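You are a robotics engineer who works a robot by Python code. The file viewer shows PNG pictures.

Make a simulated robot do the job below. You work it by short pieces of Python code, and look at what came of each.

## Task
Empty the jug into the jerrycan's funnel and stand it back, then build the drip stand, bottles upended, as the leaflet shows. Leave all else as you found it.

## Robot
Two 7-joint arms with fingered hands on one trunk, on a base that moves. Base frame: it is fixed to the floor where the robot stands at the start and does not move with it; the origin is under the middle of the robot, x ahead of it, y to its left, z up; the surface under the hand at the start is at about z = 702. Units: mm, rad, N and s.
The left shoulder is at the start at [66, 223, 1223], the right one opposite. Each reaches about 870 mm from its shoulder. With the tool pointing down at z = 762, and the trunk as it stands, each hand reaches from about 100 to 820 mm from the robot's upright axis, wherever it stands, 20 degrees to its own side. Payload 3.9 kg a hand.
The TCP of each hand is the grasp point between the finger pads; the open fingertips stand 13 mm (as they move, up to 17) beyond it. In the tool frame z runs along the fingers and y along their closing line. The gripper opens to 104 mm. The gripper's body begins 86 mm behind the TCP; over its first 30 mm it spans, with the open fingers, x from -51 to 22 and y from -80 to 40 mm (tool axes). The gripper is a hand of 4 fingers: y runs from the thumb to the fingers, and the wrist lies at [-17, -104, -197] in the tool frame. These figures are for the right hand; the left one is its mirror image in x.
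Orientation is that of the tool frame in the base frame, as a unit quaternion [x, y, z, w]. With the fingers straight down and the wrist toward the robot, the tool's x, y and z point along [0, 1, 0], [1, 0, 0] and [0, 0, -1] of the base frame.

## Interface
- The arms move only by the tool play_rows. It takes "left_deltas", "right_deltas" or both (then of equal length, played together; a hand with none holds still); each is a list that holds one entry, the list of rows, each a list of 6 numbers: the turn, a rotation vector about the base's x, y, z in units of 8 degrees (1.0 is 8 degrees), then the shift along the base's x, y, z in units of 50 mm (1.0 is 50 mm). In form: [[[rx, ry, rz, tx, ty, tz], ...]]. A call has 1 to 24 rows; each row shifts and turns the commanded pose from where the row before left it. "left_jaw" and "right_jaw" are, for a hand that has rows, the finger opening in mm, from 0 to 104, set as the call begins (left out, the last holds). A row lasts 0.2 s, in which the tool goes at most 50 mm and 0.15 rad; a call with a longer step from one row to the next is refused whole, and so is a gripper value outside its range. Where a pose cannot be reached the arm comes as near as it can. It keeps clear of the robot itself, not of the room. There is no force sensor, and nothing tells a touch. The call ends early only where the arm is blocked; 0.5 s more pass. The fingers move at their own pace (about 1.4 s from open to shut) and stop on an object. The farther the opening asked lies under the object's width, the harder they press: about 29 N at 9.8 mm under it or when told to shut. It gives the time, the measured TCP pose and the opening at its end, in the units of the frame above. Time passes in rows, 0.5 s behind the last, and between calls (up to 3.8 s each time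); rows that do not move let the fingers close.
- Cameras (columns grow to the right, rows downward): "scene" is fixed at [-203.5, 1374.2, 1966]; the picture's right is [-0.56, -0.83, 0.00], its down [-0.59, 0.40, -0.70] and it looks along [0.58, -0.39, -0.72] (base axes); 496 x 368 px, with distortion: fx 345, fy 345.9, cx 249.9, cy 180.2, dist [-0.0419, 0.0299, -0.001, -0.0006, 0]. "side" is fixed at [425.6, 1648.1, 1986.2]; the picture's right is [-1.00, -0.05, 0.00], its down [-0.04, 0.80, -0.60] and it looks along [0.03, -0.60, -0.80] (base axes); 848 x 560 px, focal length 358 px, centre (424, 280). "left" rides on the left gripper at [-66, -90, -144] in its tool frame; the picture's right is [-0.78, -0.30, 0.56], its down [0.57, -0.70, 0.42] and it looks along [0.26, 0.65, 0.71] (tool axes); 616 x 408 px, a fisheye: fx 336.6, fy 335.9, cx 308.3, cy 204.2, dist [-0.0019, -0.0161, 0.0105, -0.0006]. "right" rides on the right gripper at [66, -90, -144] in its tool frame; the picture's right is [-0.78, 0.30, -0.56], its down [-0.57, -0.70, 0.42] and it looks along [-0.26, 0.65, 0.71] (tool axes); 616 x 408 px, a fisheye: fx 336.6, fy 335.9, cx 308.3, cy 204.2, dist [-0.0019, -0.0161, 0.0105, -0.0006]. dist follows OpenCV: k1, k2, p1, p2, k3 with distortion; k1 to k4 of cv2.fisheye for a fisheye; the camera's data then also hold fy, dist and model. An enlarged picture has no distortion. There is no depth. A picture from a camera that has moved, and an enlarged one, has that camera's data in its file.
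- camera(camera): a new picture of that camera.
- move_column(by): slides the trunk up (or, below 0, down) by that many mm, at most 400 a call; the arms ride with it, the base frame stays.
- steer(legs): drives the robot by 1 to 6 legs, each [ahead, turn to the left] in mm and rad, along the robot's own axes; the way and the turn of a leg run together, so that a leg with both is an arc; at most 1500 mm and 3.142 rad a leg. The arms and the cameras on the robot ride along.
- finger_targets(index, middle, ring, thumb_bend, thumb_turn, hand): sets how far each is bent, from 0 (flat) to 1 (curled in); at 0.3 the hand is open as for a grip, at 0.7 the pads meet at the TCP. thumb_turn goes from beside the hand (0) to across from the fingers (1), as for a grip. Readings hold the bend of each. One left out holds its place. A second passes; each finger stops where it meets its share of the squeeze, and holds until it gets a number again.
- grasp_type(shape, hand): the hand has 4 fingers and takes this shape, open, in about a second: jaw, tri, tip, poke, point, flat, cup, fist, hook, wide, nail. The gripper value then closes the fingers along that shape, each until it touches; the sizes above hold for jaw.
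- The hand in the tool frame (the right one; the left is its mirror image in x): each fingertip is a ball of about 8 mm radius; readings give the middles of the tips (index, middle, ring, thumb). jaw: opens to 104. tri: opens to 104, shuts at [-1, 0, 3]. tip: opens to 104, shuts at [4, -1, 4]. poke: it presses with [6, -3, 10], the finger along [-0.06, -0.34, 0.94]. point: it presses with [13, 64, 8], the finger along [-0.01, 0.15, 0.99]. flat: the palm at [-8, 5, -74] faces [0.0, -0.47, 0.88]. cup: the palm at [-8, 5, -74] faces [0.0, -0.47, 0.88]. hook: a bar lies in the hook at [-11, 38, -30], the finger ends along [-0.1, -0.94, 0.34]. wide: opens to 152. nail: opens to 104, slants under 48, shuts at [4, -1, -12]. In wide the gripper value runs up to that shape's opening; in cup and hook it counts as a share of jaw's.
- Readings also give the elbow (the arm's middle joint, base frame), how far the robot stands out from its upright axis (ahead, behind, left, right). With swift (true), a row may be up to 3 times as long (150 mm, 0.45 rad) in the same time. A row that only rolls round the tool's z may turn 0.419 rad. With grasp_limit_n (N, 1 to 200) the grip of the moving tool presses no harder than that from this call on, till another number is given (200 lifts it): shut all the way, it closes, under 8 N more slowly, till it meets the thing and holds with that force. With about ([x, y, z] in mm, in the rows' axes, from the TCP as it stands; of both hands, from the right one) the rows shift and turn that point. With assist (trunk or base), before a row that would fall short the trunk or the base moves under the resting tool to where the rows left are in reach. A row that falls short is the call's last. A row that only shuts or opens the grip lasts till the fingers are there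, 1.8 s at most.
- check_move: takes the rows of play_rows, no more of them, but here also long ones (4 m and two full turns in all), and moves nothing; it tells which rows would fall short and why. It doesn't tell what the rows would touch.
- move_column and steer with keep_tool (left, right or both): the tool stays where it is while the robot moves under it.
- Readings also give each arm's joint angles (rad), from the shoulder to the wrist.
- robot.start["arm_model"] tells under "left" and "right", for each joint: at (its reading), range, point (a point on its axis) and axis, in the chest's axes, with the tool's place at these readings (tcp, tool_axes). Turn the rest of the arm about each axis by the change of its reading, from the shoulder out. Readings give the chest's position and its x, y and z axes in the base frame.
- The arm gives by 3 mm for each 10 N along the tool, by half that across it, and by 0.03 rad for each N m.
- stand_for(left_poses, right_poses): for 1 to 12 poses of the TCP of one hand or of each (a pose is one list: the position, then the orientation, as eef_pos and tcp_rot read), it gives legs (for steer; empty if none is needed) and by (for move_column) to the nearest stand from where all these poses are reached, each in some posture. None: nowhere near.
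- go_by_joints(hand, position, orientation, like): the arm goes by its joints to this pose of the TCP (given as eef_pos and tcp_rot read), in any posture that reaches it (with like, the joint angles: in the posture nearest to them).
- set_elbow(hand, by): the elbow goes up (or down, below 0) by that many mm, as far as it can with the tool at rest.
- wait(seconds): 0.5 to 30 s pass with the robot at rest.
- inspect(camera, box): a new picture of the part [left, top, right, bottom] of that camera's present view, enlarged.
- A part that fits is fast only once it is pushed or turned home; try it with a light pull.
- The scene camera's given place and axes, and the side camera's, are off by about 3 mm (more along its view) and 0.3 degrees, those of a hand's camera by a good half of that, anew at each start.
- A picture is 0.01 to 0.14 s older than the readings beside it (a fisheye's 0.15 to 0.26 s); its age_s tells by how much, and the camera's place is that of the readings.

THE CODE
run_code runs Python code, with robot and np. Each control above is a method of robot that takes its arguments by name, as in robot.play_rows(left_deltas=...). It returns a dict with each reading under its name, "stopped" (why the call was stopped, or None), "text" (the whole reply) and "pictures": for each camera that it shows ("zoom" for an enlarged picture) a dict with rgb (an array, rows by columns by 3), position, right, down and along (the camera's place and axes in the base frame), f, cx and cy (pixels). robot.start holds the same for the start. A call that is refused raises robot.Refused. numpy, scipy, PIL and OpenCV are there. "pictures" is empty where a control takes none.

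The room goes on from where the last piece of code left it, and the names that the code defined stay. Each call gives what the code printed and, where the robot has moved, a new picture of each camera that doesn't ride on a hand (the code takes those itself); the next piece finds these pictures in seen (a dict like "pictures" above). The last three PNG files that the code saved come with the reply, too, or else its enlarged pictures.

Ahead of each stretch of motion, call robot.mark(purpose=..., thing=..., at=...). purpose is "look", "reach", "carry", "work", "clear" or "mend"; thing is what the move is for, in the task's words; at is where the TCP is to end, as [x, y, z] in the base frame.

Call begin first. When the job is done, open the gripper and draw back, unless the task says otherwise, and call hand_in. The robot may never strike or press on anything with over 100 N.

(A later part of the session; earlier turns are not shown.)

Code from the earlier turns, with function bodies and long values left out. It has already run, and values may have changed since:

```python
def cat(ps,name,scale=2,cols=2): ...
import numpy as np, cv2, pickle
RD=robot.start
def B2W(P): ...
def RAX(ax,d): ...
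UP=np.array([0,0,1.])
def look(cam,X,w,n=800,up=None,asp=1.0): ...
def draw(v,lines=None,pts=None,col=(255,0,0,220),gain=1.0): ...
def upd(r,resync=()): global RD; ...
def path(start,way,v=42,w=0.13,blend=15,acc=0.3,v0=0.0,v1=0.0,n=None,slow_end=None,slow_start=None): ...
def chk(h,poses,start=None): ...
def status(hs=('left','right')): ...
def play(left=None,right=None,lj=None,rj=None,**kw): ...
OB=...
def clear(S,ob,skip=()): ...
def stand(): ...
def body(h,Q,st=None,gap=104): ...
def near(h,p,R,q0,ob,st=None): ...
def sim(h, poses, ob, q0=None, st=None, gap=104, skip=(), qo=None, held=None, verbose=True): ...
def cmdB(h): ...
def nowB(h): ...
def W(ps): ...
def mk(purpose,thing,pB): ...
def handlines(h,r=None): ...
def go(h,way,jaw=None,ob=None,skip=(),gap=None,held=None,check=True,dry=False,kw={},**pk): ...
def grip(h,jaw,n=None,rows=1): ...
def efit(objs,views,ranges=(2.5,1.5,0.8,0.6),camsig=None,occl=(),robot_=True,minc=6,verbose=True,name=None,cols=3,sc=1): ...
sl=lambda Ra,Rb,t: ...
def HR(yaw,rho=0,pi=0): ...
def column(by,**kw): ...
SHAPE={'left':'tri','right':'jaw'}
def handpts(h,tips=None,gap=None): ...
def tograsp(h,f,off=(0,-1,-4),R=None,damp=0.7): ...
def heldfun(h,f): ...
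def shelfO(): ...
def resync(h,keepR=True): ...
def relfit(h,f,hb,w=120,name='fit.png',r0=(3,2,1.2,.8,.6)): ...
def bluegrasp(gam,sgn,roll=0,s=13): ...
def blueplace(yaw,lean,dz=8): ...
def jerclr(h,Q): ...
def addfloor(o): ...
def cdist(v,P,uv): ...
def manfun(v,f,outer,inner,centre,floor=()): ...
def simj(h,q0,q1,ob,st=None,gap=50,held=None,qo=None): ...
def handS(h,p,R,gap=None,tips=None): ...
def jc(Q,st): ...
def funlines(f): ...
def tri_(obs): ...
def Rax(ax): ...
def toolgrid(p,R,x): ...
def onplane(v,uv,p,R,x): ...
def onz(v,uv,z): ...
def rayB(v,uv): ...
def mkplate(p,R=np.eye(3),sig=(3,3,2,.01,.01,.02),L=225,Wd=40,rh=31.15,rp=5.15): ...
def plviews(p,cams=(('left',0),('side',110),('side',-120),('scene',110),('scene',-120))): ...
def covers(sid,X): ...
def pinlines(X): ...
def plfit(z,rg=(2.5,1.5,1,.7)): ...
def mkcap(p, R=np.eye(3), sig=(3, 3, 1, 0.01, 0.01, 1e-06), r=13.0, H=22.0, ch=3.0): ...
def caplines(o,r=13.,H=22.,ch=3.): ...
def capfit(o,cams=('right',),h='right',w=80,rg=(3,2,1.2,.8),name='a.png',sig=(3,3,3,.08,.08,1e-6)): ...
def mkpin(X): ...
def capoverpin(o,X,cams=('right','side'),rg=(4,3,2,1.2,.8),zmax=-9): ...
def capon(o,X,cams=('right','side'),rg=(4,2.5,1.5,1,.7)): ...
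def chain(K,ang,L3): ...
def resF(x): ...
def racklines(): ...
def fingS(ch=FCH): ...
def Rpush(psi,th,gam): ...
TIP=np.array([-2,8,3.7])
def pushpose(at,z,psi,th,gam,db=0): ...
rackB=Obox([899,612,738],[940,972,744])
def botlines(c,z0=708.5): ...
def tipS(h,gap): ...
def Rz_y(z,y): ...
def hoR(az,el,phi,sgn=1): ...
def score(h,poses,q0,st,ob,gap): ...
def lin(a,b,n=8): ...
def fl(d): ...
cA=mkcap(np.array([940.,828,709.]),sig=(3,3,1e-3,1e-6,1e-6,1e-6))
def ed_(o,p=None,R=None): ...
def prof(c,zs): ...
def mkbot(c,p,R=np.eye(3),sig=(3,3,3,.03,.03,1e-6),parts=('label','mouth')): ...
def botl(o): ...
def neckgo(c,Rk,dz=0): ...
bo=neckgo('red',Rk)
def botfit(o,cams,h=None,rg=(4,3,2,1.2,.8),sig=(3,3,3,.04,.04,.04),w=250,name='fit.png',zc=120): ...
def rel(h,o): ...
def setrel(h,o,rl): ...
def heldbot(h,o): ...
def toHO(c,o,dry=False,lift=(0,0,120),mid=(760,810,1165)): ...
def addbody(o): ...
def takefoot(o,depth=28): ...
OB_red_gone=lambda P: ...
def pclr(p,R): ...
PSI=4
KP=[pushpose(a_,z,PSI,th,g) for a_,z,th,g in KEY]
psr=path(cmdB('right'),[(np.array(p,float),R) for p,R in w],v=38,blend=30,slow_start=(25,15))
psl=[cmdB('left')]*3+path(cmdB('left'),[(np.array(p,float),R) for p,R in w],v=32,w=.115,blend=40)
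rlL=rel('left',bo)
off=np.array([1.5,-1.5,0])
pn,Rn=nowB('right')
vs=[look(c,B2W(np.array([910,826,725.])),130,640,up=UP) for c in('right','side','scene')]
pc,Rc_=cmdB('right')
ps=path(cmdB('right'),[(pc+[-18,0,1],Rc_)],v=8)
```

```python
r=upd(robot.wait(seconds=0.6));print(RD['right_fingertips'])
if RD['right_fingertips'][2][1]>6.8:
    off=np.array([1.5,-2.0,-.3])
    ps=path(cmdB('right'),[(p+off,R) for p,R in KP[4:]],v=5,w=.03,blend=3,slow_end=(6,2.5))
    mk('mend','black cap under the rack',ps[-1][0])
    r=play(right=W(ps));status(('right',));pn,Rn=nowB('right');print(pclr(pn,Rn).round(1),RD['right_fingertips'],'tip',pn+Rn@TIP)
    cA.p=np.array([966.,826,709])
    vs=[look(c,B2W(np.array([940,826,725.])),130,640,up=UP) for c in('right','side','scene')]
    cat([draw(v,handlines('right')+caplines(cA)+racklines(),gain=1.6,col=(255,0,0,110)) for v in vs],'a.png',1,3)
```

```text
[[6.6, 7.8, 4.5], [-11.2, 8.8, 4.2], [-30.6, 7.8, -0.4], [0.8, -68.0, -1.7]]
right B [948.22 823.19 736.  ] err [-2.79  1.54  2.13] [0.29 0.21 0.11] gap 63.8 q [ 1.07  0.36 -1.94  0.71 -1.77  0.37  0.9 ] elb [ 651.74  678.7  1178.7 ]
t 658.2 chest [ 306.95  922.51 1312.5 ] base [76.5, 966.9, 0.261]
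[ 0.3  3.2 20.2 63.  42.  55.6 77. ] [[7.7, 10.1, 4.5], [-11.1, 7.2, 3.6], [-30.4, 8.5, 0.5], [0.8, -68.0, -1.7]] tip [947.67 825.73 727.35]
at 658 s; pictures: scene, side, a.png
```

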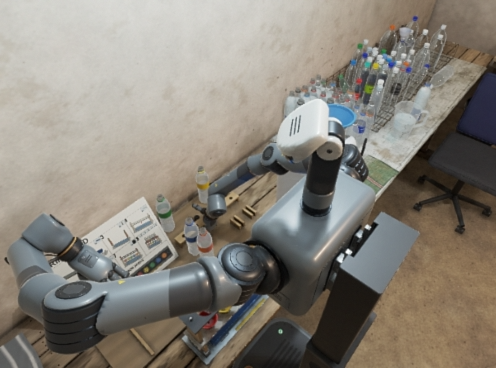

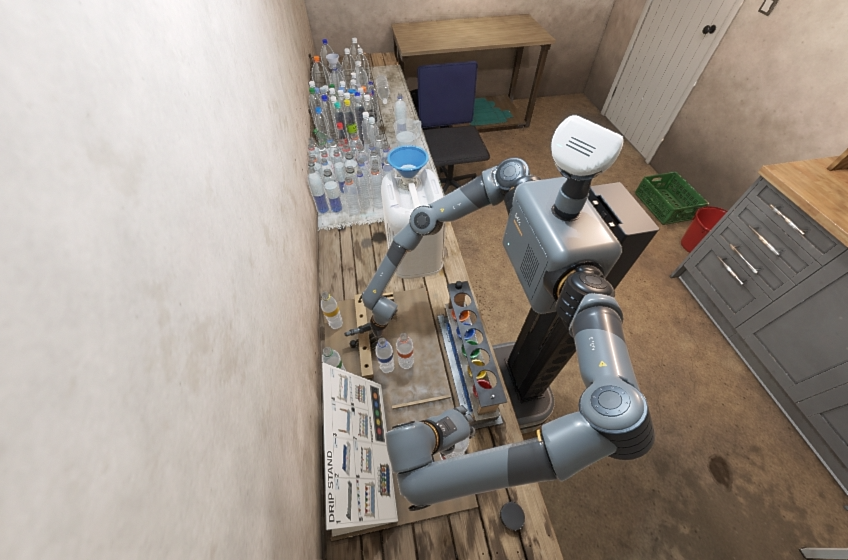

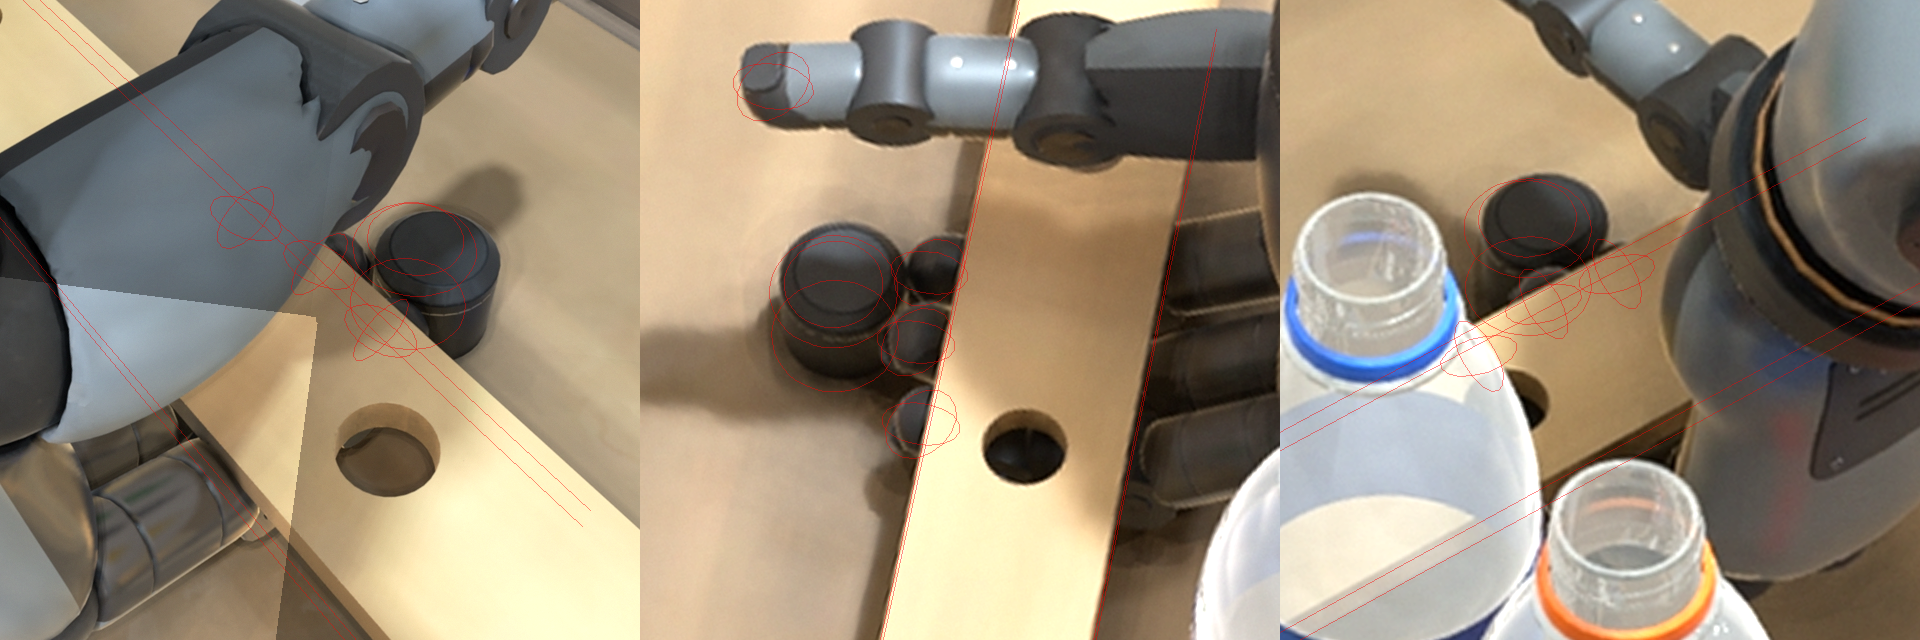

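```python
cA=mkcap(np.array([964.3,823,709.]),sig=(3,3,1e-3,1e-6,1e-6,1e-6))
vs=[look(c,B2W(cA.p+[0,0,12]),70,700,up=UP) for c in('side','scene')];efit([cA],vs,ranges=(2.5,1.5,1),minc=3,name='fit.png',cols=2)
capA2=cA.p.copy();SHAPE['right']='tri';st=stand()
for dz in (-50,-70):
    for yaw,tilt in ((70,4),(75,4),(80,4),(70,8),(75,8),(80,8),(85,8),(80,12),(85,12)):
        Rk=RAX([0,1,0],-tilt)@HR(yaw);pk=capA2+[.5,0,12]-Rk@[-.7,-1,3.5]
        S=handS('right',pk,Rk,tips=np.array([[9,26,4],[-11.5,26,4],[-30,-7,-54],[0,-27,3]]));cl=[round(float((o_(S[:,:3])-S[:,3]).min()),1) for o_ in (rackB,OB['b_yellow'],OB['b_green'])]+[round(float((S[:,2]-S[:,3]).min()-709),1)]
        o=near('right',pk,Rk,[1.01,.45,-1.85,.45,-.16,.59,1.03],OB,st=(st[0],st[1],st[2]+dz,st[3]));print(dz,yaw,tilt,cl,(o[1:4],o[5].round(2).tolist()) if o else None)
```

```text
[v0 o0 n106 0.15] [v1 o0 n94 0.24]
 obj 0 p [965.06 822.58 709.  ] rot [-0.  0.  0.] +- [0.25 0.26 0.  ] [0. 0. 0.]
-50 70 4 [2.9, 15.5, 35.9, 3.5] ((np.float64(0.1), 36, 'b_yellow'), [1.04, 0.25, -2.47, 0.28, 0.56, 0.72, 1.17])
-50 75 4 [4.9, 9.3, 35.9, 3.3] None
-50 80 4 [7.1, 3.0, 36.7, 3.2] None
-50 70 8 [0.7, 24.4, 37.3, 3.2] ((np.float64(0.41), 46, 'b_yellow'), [0.97, 0.39, -1.84, 0.44, -0.09, 0.58, 1.2])
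-50 75 8 [2.8, 19.3, 37.4, 3.2] ((np.float64(0.17), 39, 'b_yellow'), [0.96, 0.26, -2.03, 0.2, 0.09, 0.75, 1.12])
-50 80 8 [4.9, 13.6, 38.3, 2.8] None
-50 85 8 [6.1, 7.6, 39.9, 2.5] None
-50 80 12 [2.8, 23.3, 40.0, 2.5] ((np.float64(0.3), 43, 'b_yellow'), [0.96, 0.34, -1.85, 0.34, -0.09, 0.69, 1.02])
-50 85 12 [4.0, 18.1, 41.7, 2.0] ((np.float64(0.1), 36, 'b_yellow'), [1.03, 0.26, -2.47, 0.28, 0.56, 0.78, 0.88])
-70 70 4 [2.9, 15.5, 35.9, 3.5] ((np.float64(0.42), 35, 'b_yellow'), [1.03, 0.41, -1.9, 0.46, -0.12, 0.65, 1.32])
-70 75 4 [4.9, 9.3, 35.9, 3.3] ((np.float64(0.16), 27, 'b_yellow'), [1.0, 0.27, -2.04, 0.19, 0.03, 0.83, 1.24])
-70 80 4 [7.1, 3.0, 36.7, 3.2] None
-70 70 8 [0.7, 24.4, 37.3, 3.2] ((np.float64(0.59), 43, 'jer'), [1.01, 0.49, -1.83, 0.62, -0.15, 0.52, 1.26])
-70 75 8 [2.8, 19.3, 37.4, 3.2] ((np.float64(0.48), 39, 'b_yellow'), [1.02, 0.44, -1.86, 0.52, -0.14, 0.63, 1.2])
-70 80 8 [4.9, 13.6, 38.3, 2.8] ((np.float64(0.32), 31, 'b_yellow'), [1.01, 0.36, -1.9, 0.36, -0.11, 0.76, 1.14])
-70 85 8 [6.1, 7.6, 39.9, 2.5] ((np.float64(0.05), 23, 'b_yellow'), [1.08, 0.27, -2.52, 0.28, 0.54, 0.86, 0.99])
-70 80 12 [2.8, 23.3, 40.0, 2.5] ((np.float64(0.53), 43, 'b_yellow'), [1.01, 0.47, -1.83, 0.57, -0.16, 0.61, 1.08])
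-70 85 12 [4.0, 18.1, 41.7, 2.0] ((np.float64(0.41), 35, 'b_yellow'), [1.01, 0.41, -1.86, 0.45, -0.15, 0.71, 1.03])
at 658 s; pictures: fit.png
```

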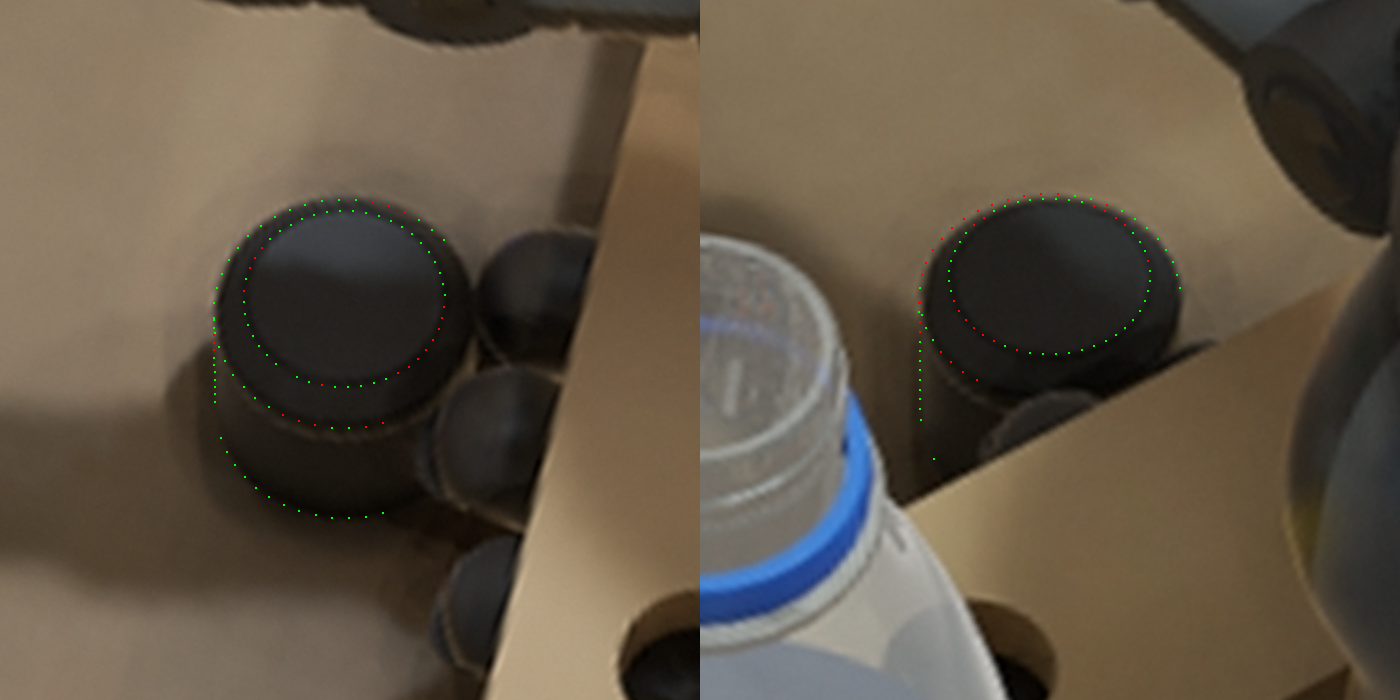

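```python
import inspect as _i
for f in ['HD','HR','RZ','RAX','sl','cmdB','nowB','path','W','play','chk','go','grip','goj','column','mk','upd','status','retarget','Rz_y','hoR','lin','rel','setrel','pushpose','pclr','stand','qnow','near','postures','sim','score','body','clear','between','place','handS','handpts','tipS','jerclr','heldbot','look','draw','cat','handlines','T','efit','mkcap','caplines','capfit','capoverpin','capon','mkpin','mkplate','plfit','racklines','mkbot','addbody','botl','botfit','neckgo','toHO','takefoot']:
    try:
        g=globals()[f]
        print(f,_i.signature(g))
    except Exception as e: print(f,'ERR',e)
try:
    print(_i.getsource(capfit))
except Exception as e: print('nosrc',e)
print(KP,PSI)
print(status())
print(OB.keys())
```

```text
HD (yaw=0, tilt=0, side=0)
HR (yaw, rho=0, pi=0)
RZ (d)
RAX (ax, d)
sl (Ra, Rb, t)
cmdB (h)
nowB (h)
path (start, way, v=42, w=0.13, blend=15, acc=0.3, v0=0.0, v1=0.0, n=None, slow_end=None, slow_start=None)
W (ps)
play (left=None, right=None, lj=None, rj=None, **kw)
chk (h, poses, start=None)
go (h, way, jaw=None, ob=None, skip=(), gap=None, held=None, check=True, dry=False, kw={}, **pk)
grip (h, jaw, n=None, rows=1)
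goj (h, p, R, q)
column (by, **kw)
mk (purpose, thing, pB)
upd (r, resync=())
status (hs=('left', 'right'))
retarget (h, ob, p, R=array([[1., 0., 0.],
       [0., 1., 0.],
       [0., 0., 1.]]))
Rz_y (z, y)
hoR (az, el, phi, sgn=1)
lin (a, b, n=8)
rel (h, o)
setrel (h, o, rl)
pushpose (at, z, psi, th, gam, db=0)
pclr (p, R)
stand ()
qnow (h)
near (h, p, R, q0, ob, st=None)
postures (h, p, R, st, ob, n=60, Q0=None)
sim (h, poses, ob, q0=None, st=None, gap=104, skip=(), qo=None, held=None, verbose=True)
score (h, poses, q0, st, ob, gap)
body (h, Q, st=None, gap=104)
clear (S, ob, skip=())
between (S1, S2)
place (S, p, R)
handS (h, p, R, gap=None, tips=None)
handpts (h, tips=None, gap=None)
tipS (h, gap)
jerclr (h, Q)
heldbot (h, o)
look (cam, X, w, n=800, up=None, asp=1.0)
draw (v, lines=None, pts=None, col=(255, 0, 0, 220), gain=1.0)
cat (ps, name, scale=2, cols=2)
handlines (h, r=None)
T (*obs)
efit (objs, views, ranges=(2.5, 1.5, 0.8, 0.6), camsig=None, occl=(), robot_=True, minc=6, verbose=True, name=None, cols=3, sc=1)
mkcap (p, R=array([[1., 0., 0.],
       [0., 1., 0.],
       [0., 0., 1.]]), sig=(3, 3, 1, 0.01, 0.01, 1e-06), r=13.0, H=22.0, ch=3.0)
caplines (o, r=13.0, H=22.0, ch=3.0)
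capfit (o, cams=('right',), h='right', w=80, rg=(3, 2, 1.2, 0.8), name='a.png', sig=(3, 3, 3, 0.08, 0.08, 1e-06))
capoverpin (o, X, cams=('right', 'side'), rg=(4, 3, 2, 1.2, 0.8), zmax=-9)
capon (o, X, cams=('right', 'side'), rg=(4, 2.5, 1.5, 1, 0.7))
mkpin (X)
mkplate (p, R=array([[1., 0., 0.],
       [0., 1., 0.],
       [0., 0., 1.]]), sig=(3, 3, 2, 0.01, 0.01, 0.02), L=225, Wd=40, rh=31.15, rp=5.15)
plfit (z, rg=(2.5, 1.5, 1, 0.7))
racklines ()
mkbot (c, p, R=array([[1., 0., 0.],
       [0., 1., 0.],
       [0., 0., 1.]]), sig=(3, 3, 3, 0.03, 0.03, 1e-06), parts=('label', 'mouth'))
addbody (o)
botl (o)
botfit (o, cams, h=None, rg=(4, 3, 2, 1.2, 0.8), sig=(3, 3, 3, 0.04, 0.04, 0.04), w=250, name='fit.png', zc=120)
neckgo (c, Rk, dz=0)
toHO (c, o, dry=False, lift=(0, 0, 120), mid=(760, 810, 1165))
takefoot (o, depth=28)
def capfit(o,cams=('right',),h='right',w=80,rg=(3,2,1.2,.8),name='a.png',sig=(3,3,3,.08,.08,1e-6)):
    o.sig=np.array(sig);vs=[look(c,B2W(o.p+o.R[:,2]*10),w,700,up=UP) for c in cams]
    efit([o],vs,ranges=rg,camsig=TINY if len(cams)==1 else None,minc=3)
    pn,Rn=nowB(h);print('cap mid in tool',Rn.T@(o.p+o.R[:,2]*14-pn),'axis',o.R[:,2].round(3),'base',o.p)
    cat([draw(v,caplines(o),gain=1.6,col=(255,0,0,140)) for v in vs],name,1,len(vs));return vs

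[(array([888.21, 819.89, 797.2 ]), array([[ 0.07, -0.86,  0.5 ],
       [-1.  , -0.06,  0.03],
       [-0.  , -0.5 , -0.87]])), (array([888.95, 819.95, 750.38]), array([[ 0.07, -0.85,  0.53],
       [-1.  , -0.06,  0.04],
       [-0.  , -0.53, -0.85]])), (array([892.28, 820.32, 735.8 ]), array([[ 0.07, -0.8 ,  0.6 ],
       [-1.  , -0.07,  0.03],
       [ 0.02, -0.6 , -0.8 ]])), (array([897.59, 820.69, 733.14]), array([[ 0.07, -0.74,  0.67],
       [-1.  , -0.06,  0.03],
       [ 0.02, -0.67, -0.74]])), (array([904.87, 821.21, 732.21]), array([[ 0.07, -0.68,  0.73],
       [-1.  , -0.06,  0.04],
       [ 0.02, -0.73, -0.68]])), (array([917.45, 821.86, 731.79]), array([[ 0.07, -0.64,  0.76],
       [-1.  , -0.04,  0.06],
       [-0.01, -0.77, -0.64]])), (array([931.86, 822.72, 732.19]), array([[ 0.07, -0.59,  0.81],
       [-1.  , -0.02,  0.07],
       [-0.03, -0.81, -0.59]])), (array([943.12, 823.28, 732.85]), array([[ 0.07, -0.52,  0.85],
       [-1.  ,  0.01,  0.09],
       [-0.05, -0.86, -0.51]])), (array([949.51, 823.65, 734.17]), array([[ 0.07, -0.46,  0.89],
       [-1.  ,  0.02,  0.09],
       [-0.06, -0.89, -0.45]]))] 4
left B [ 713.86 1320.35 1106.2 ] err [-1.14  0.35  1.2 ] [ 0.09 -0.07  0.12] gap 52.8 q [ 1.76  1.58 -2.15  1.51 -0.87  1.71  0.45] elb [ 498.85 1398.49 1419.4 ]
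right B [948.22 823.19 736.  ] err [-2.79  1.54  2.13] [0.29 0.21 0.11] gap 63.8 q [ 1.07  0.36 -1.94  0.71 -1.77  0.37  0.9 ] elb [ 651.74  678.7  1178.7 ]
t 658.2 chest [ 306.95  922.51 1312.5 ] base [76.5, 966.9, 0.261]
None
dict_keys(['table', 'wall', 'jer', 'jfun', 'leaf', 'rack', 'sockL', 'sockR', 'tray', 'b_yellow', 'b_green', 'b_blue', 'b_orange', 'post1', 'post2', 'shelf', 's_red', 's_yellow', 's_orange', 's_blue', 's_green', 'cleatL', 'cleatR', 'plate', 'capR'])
at 658 s; pictures: none, as the robot has not moved
```

```python
vs=[look('side',B2W([930,823,740]),400,800,up=UP),look('scene',B2W([930,823,740]),400,800,up=UP)]
cat([draw(v,handlines('right')+caplines(cA)) for v in vs],'a.png',1,2)
print(cA.p,capA2,SHAPE)
print(RD['right_fingertips'],RD['right_bend'],cmdB('right'))
```

```text
[965.06 822.58 709.  ] [965.06 822.58 709.  ] {'left': 'jaw', 'right': 'tri'}
[[7.7, 10.1, 4.5], [-11.1, 7.2, 3.6], [-30.4, 8.5, 0.5], [0.8, -68.0, -1.7]] [0.68, 0.7, 0.69, 0.18, 0.97] (array([951.01, 821.65, 733.87]), array([[ 0.07, -0.46,  0.89],
       [-1.  ,  0.02,  0.09],
       [-0.06, -0.89, -0.45]]))
at 658 s; pictures: a.png
```

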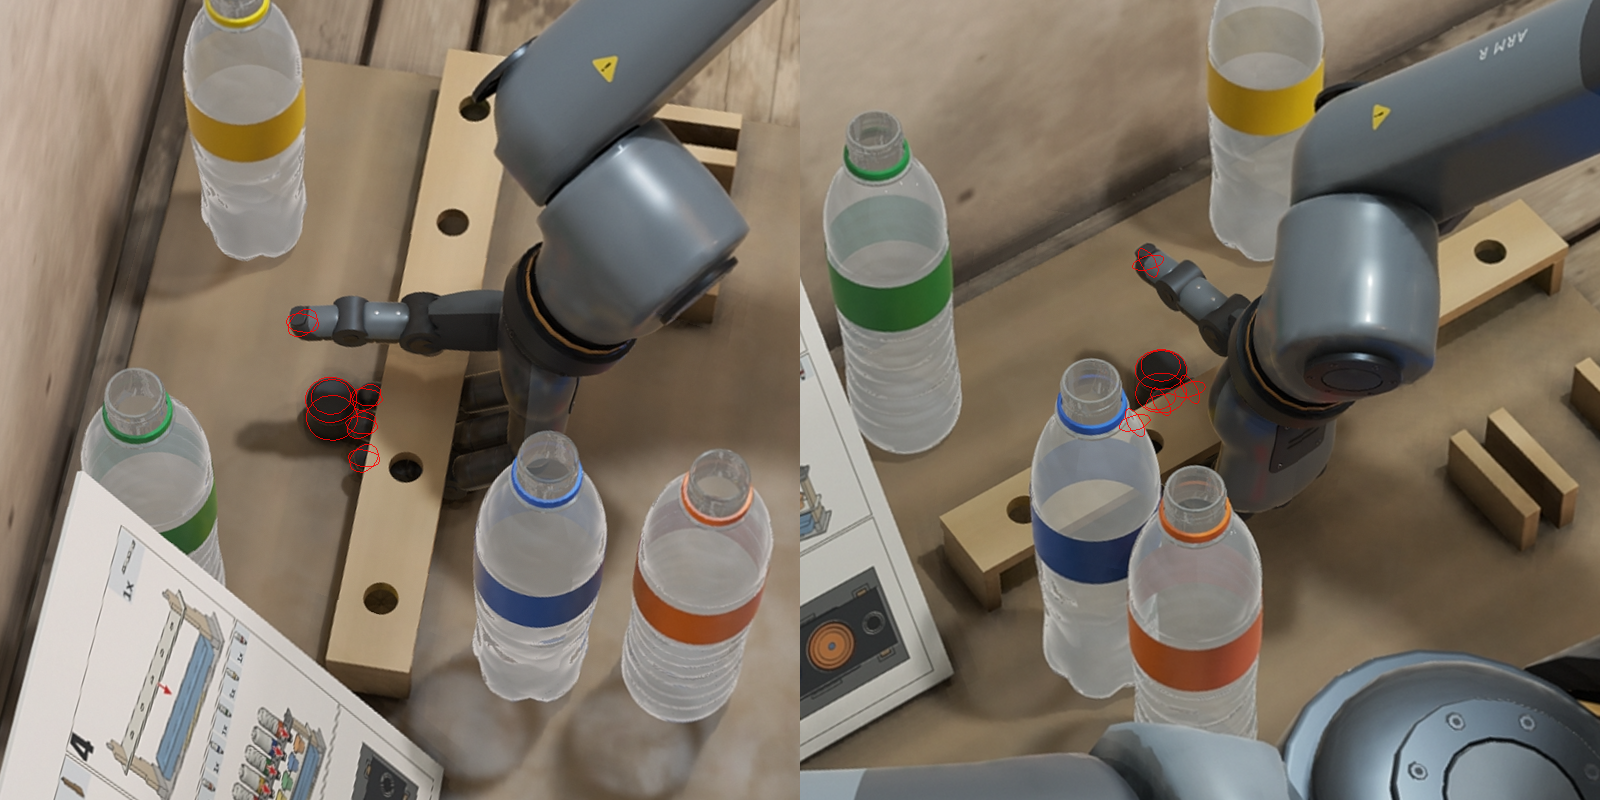

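```python
off=cmdB('right')[0]-KP[-1][0];print(off)
way=[(p+off*[1,1,0]+[0,0,.8],R) for p,R in KP[::-1][1:]]
ps=path(cmdB('right'),way,v=9,w=.055,blend=4)
print(len(ps),np.array([pclr(*x) for x in ps]).min(0).round(1))
print(np.array([pclr(*x) for x in ps])[:,:3].round(1).T)
mk('clear','cap',way[-1][0])
print(chk('right',W(ps))[:100])
```

```text
[ 1.5 -2.  -0.3]
19 [ 1.3  1.2 17.8 61.1 35.5 53.7 75. ]
[[ 1.3  1.3  2.   2.9  3.4  3.8  4.   3.7  4.   3.8  2.6  3.5  5.9 11.9 19.5 27.7 34.4 38.6 40.2]
 [ 1.2  2.2  3.8  4.7  5.1  5.6  6.4  6.9  7.8  9.6 14.7 23.8 32.8 41.8 50.8 59.8 66.8 71.1 72.8]
 [17.8 20.2 24.4 30.8 38.5 38.  35.2 32.2 29.9 28.5 30.4 36.3 44.1 52.6 61.2 69.7 76.3 80.5 82. ]]
every row is in reach
right fingertips at the last pose, as now bent (base frame): [[662.0, 999.0, 7
at 658 s; pictures: scene, side
```

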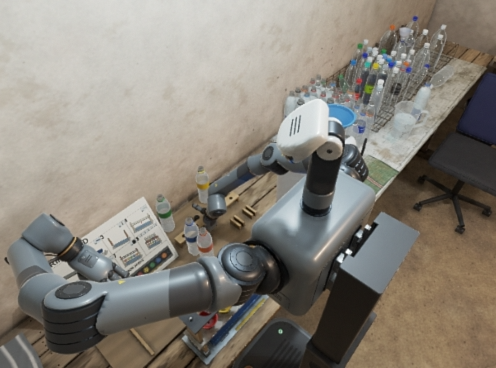

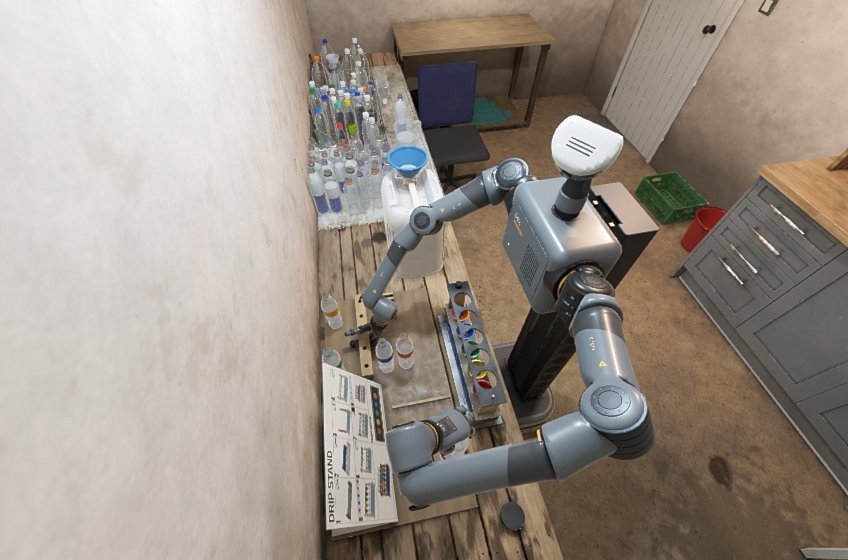

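```python
Rk=RAX([0,1,0],-8)@HR(77)
pk=capA2+[.5,0,12]-Rk@[-.7,-1,3.5];print(pk)
p1,R1=pushpose(886,820,PSI,25,3);print(p1)
way2=[(p1+[0,0,0],R1),(np.array([925,825,850.]),sl(R1,Rk,.5)),(pk+[0,0,132],Rk)]
ps2=path(way[-1],way2,v=25,w=.13,blend=20,v0=.3)
Q=sim('right',ps+ps2,OB,gap=60,skip=('rack','table'));print(len(ps2),jerclr('right',Q).min())
Q2=sim('right',ps2,OB,q0=Q[len(ps)-1],gap=70)
st=list(stand());st[2]-=72
psd=path((pk+[0,0,60],Rk),[(pk,Rk)],v=10)
Qd=sim('right',psd,OB,q0=Q[-1],st=tuple(st),gap=40,skip=('table',));print(clear(body('right',Qd,tuple(st))[0][:,:18],{k:OB[k] for k in('jer','jfun')})[0].min())
```

```text
[964.62 823.72 724.4 ]
[891.84 819.8  826.62]
right n=37 err 0.0 margin 0.60(q4@11) arm 49 b_blue@7 hand 34 b_blue@26 other 323 self 201 qend [ 0.96  0.61 -1.38  0.73 -0.84  0.71  1.53]
18 62.42363432655979
right n=18 err 0.0 margin 0.61(q4@10) arm 62 jer@17 hand 32 b_blue@7 other 323 self 231 qend [ 0.96  0.61 -1.38  0.73 -0.84  0.71  1.53]
right n=10 err 0.0 margin 0.31(q4@9) arm 18 jer@0 hand 4 rack@9 other 325 self 209 qend [ 0.91  0.36 -1.34  0.35 -0.73  0.77  1.28]
17.597819052680435
at 658 s; pictures: none, as the robot has not moved
```

```python
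ps=path(cmdB('right'),way,v=9,w=.055,blend=4,v1=.8)
mk('clear','cap',way[-1][0])
r=play(right=W(ps))
status(('right',))
if not r.get('stopped'):
    mk('reach','cap',pk)
    r=go('right',way2,v=25,w=.13,blend=20,jaw=50)
    status(('right',));print(RD['right_fingertips'],RD['right_bend'])
    vs=[look('side',B2W(capA2+[0,0,20]),300,800,up=UP),look('right',B2W(capA2),250,800,up=UP)]
    cat([draw(v,handlines('right')+caplines(cA)) for v in vs],'a.png',1,2)
```

```text
right B [889.39 817.81 797.5 ] err [-0.32 -0.08 -0.5 ] [-0.22 -0.18 -0.23] gap 59.8 q [ 1.16  0.48 -1.75  0.82 -1.37  1.04  0.48] elb [ 665.34  652.14 1214.5 ]
t 662.3 chest [ 305.93  921.73 1313.  ] base [76.5, 966.9, 0.261]
right B [964.56 823.04 856.4 ] err [-0.06 -0.67 -0.  ] [-0.01  0.1   0.08] gap 50.1 q [ 0.96  0.6  -1.36  0.73 -0.86  0.72  1.54] elb [ 639.16  605.68 1186.3 ]
t 666.7 chest [ 305.93  921.73 1313.  ] base [76.5, 966.9, 0.261]
[[9.5, 33.1, 3.7], [-11.0, 33.4, 3.6], [-30.0, -6.8, -54.1], [-0.6, -33.6, 3.2]] [0.51, 0.51, 0.95, 0.5, 1.0]
at 667 s; pictures: scene, side, a.png
```

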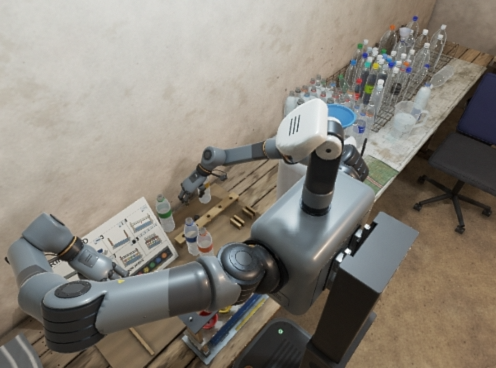

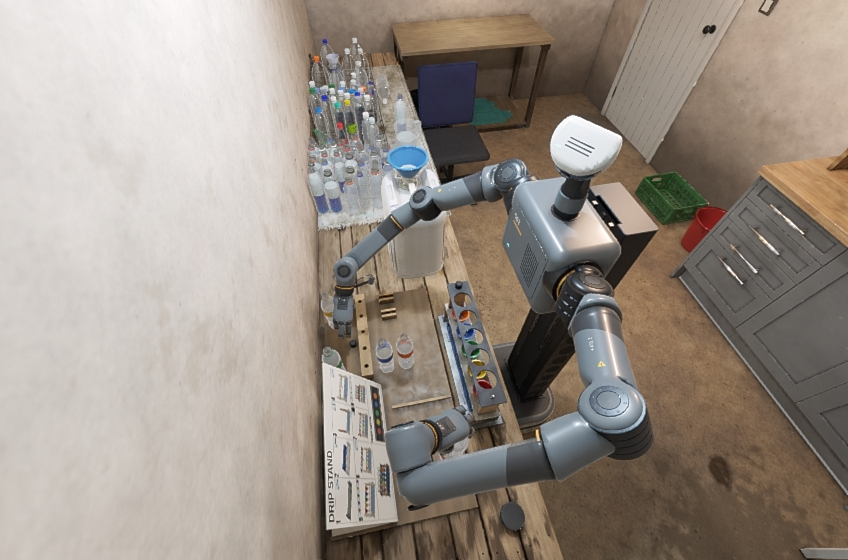

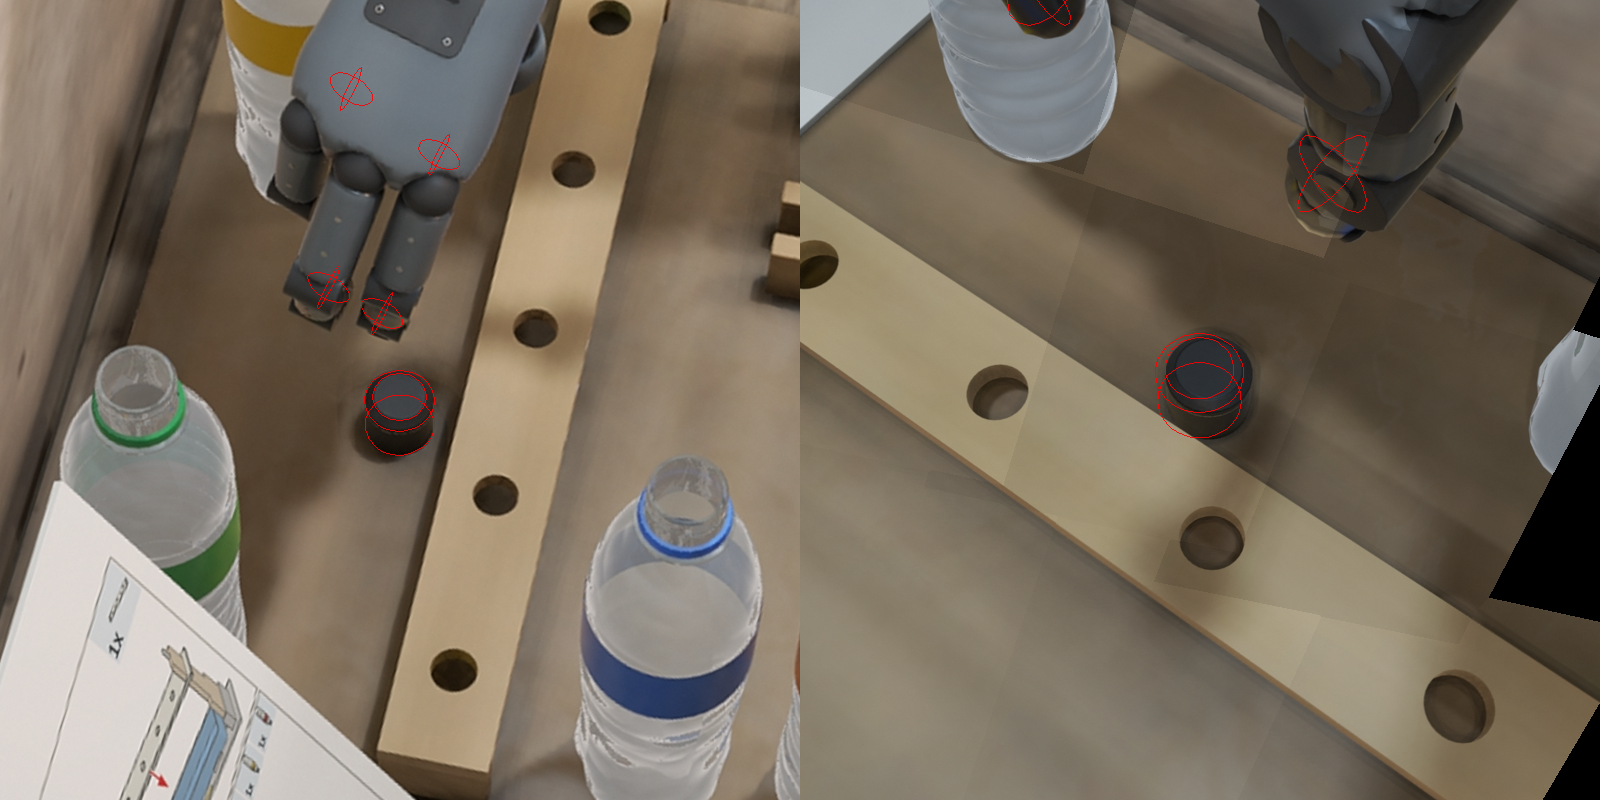

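```python
mk('reach','cap',pk)
column(-72);status()
cA=mkcap(capA2.copy())
vs=capfit(cA,('right',),sig=(4,4,1e-3,1e-6,1e-6,1e-6),w=90)
print(cA.p)
```

```text
trunk moved -74.90000000000009
left B [ 713.73 1321.1  1033.8 ] err [-1.27  1.1   0.8 ] [0.16 0.02 0.12] gap 52.8 q [ 1.8   1.57 -2.19  1.51 -0.86  1.71  0.44] elb [ 499.61 1396.96 1349.9 ]
right B [964.27 822.29 785.8 ] err [-0.35 -1.43  1.4 ] [ 0.06 -0.03  0.2 ] gap 50.1 q [ 0.97  0.62 -1.4   0.75 -0.82  0.71  1.53] elb [ 640.46  601.75 1119.1 ]
t 668.1 chest [ 306.75  922.56 1238.1 ] base [76.5, 966.9, 0.261]
[v0 o0 n129 0.16]
 obj 0 p [967.41 822.26 709.  ] rot [-0.  0.  0.] +- [0.08 0.07 0.  ] [0. 0. 0.]
cap mid in tool [ 5.51 -1.38 62.62] axis [0. 0. 1.] base [967.41 822.26 709.  ]
[967.41 822.26 709.  ]
at 668 s; pictures: scene, side, a.png
```

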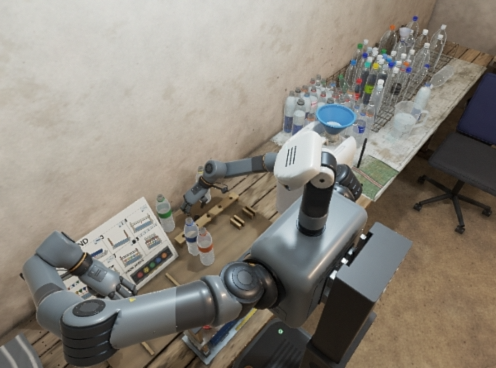

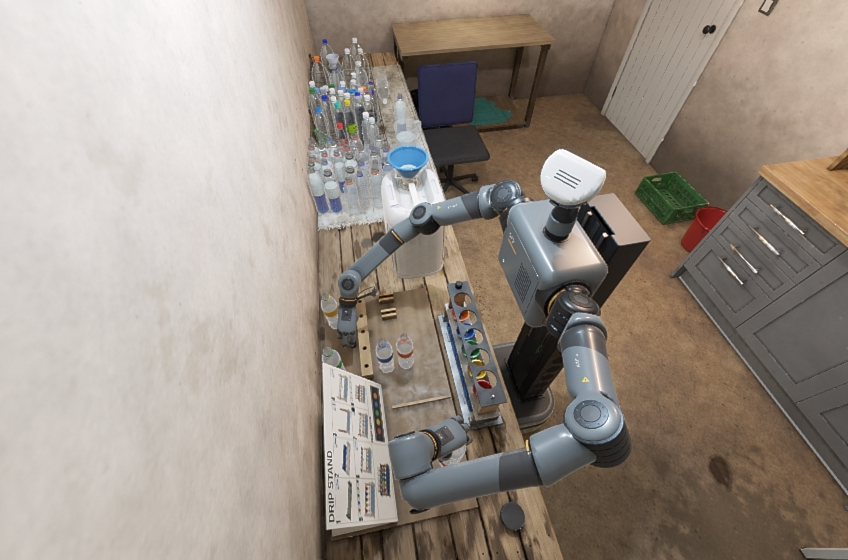

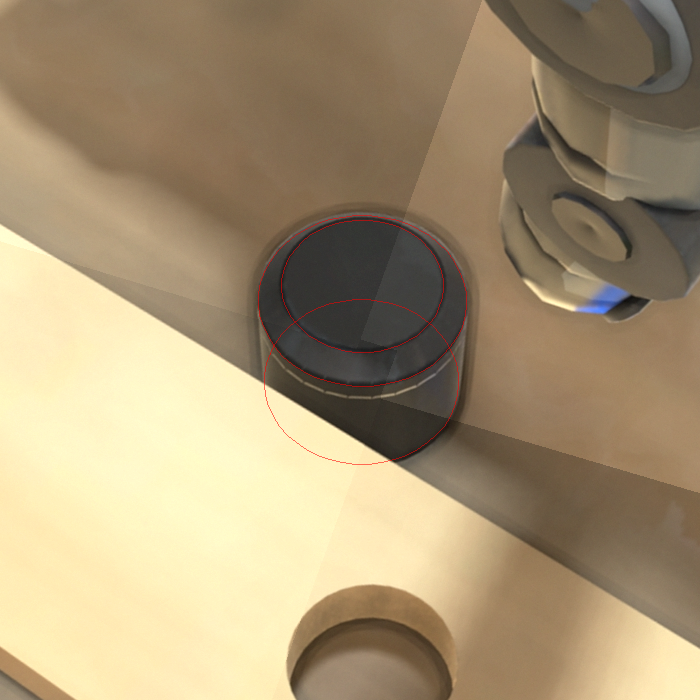

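```python
pc,Rc_=cmdB('right');pn,Rn=nowB('right')
pk=cA.p+[.5,0,12]-Rk@[-.7,-1,3.5]+(pc-pn)*[.6,.6,0];print(pk)
S=handS('right',pk-[2.4,0,0],Rk,gap=40);print((rackB(S[:,:3])-S[:,3]).min(),(S[:,2]-S[:,3]).min())
r=go('right',[(pk+[0,0,30],Rk),(pk+[0,0,1],Rk)],jaw=40,v=8,blend=5)
status(('right',));print(RD['right_fingertips'])
vs=capfit(cA,('right',),sig=(3,3,1,1e-6,1e-6,1e-6),w=90)
cat([draw(vs[0],caplines(cA)+handlines('right'),gain=1.6),draw(look('side',B2W(cA.p+[0,0,15]),120,700,up=UP),caplines(cA)+handlines('right'),gain=1.5)],'a.png',1,2)
```

```text
[967.17 824.25 724.4 ]
4.0017517210837745 712.6808453236388
right B [966.11 823.89 725.8 ] err [-1.06 -0.36  0.4 ] [ 0.06 -0.03  0.2 ] gap 39.8 q [ 0.92  0.37 -1.36  0.35 -0.72  0.78  1.29] elb [ 630.61  668.29 1080.1 ]
t 670.8 chest [ 307.07  922.58 1238.1 ] base [76.5, 966.9, 0.261]
[[9.3, 26.3, 4.1], [-10.4, 28.0, 3.9], [-30.0, -6.8, -54.1], [0.5, -29.3, 3.2]]
[v0 o0 n52 0.16]
 obj 0 p [967.03 820.42 708.64] rot [-0.  0.  0.] +- [0.67 0.57 0.89] [0. 0. 0.]
cap mid in tool [-1.22 -3.29  3.25] axis [0. 0. 1.] base [967.03 820.42 708.64]
at 671 s; pictures: scene, side, a.png
```

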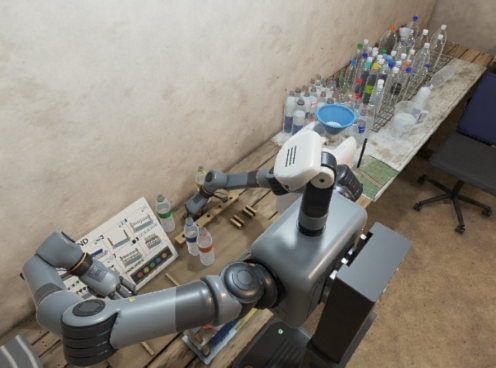

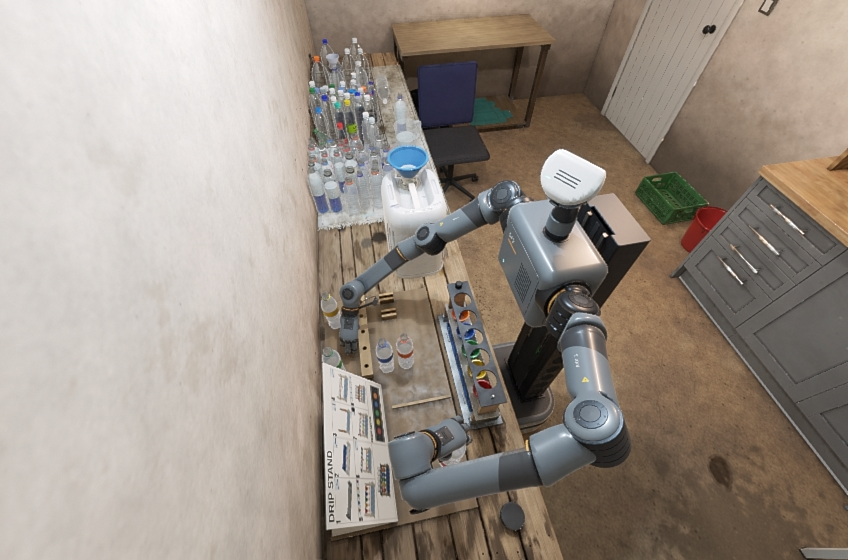

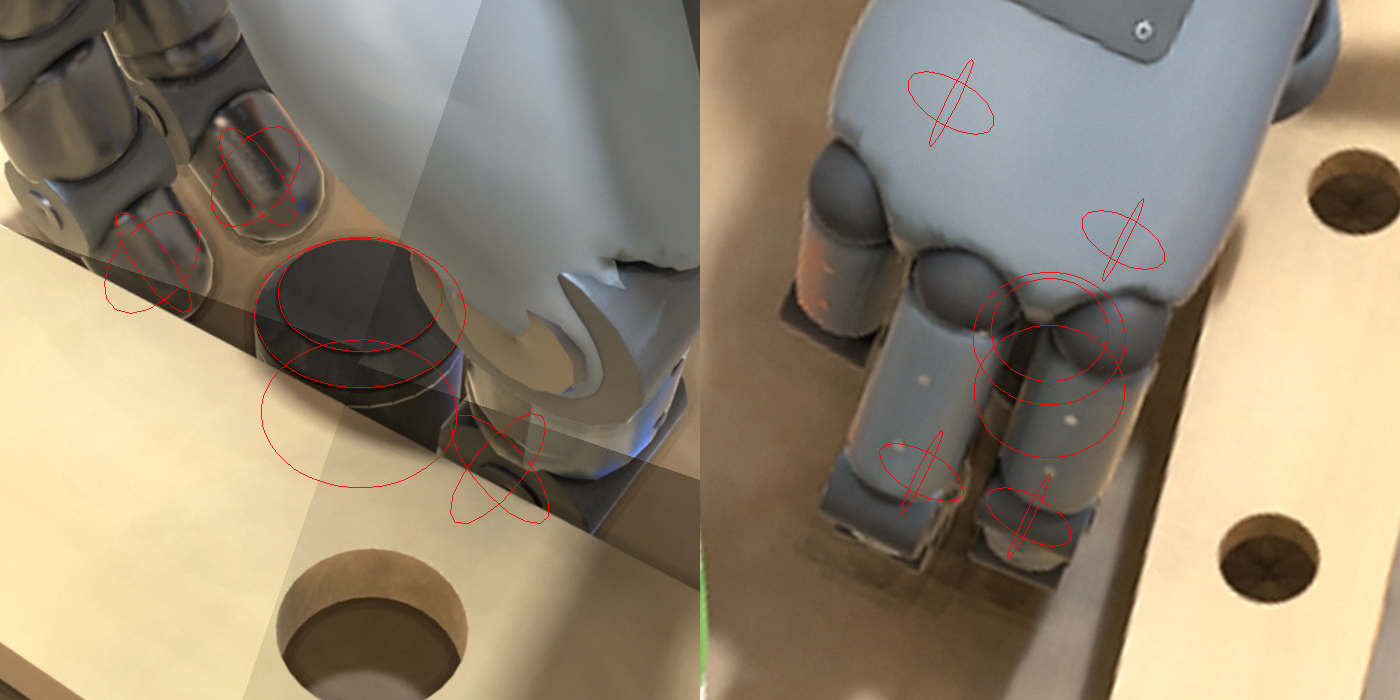

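```python
r=grip('right',0,10)
r=play(right=W([cmdB('right')]*3));print(RD['right_finger_gap'],RD['right_fingertips'])
vs=capfit(cA,('right',),sig=(3,3,1,.05,.05,1e-6),w=90)
cat([draw(vs[0],caplines(cA)+handlines('right'),gain=1.6)],'a.png',1,1)
```

```text
right gap 16.6 tips [[7.9, 15.1, 4.0], [-11.0, 14.5, 3.8], [-29.5, -7.4, -59.6], [0.4, -20.4, 2.8]] bend [0.65, 0.65, 0.98, 0.62, 1.0]
16.6 [[8.6, 14.3, 4.0], [-11.0, 14.5, 3.8], [-30.1, -5.0, -63.7], [0.4, -20.4, 2.8]]
[v0 o0 n32 0.18]
 obj 0 p [967.38 822.47 708.89] rot [ 0.94 -0.42  0.  ] +- [1.17 0.87 0.94] [1.82 2.05 0.  ]
cap mid in tool [-0.82 -1.94  2.78] axis [-0.01 -0.02  1.  ] base [967.38 822.47 708.89]
at 673 s; pictures: scene, side, a.png
```

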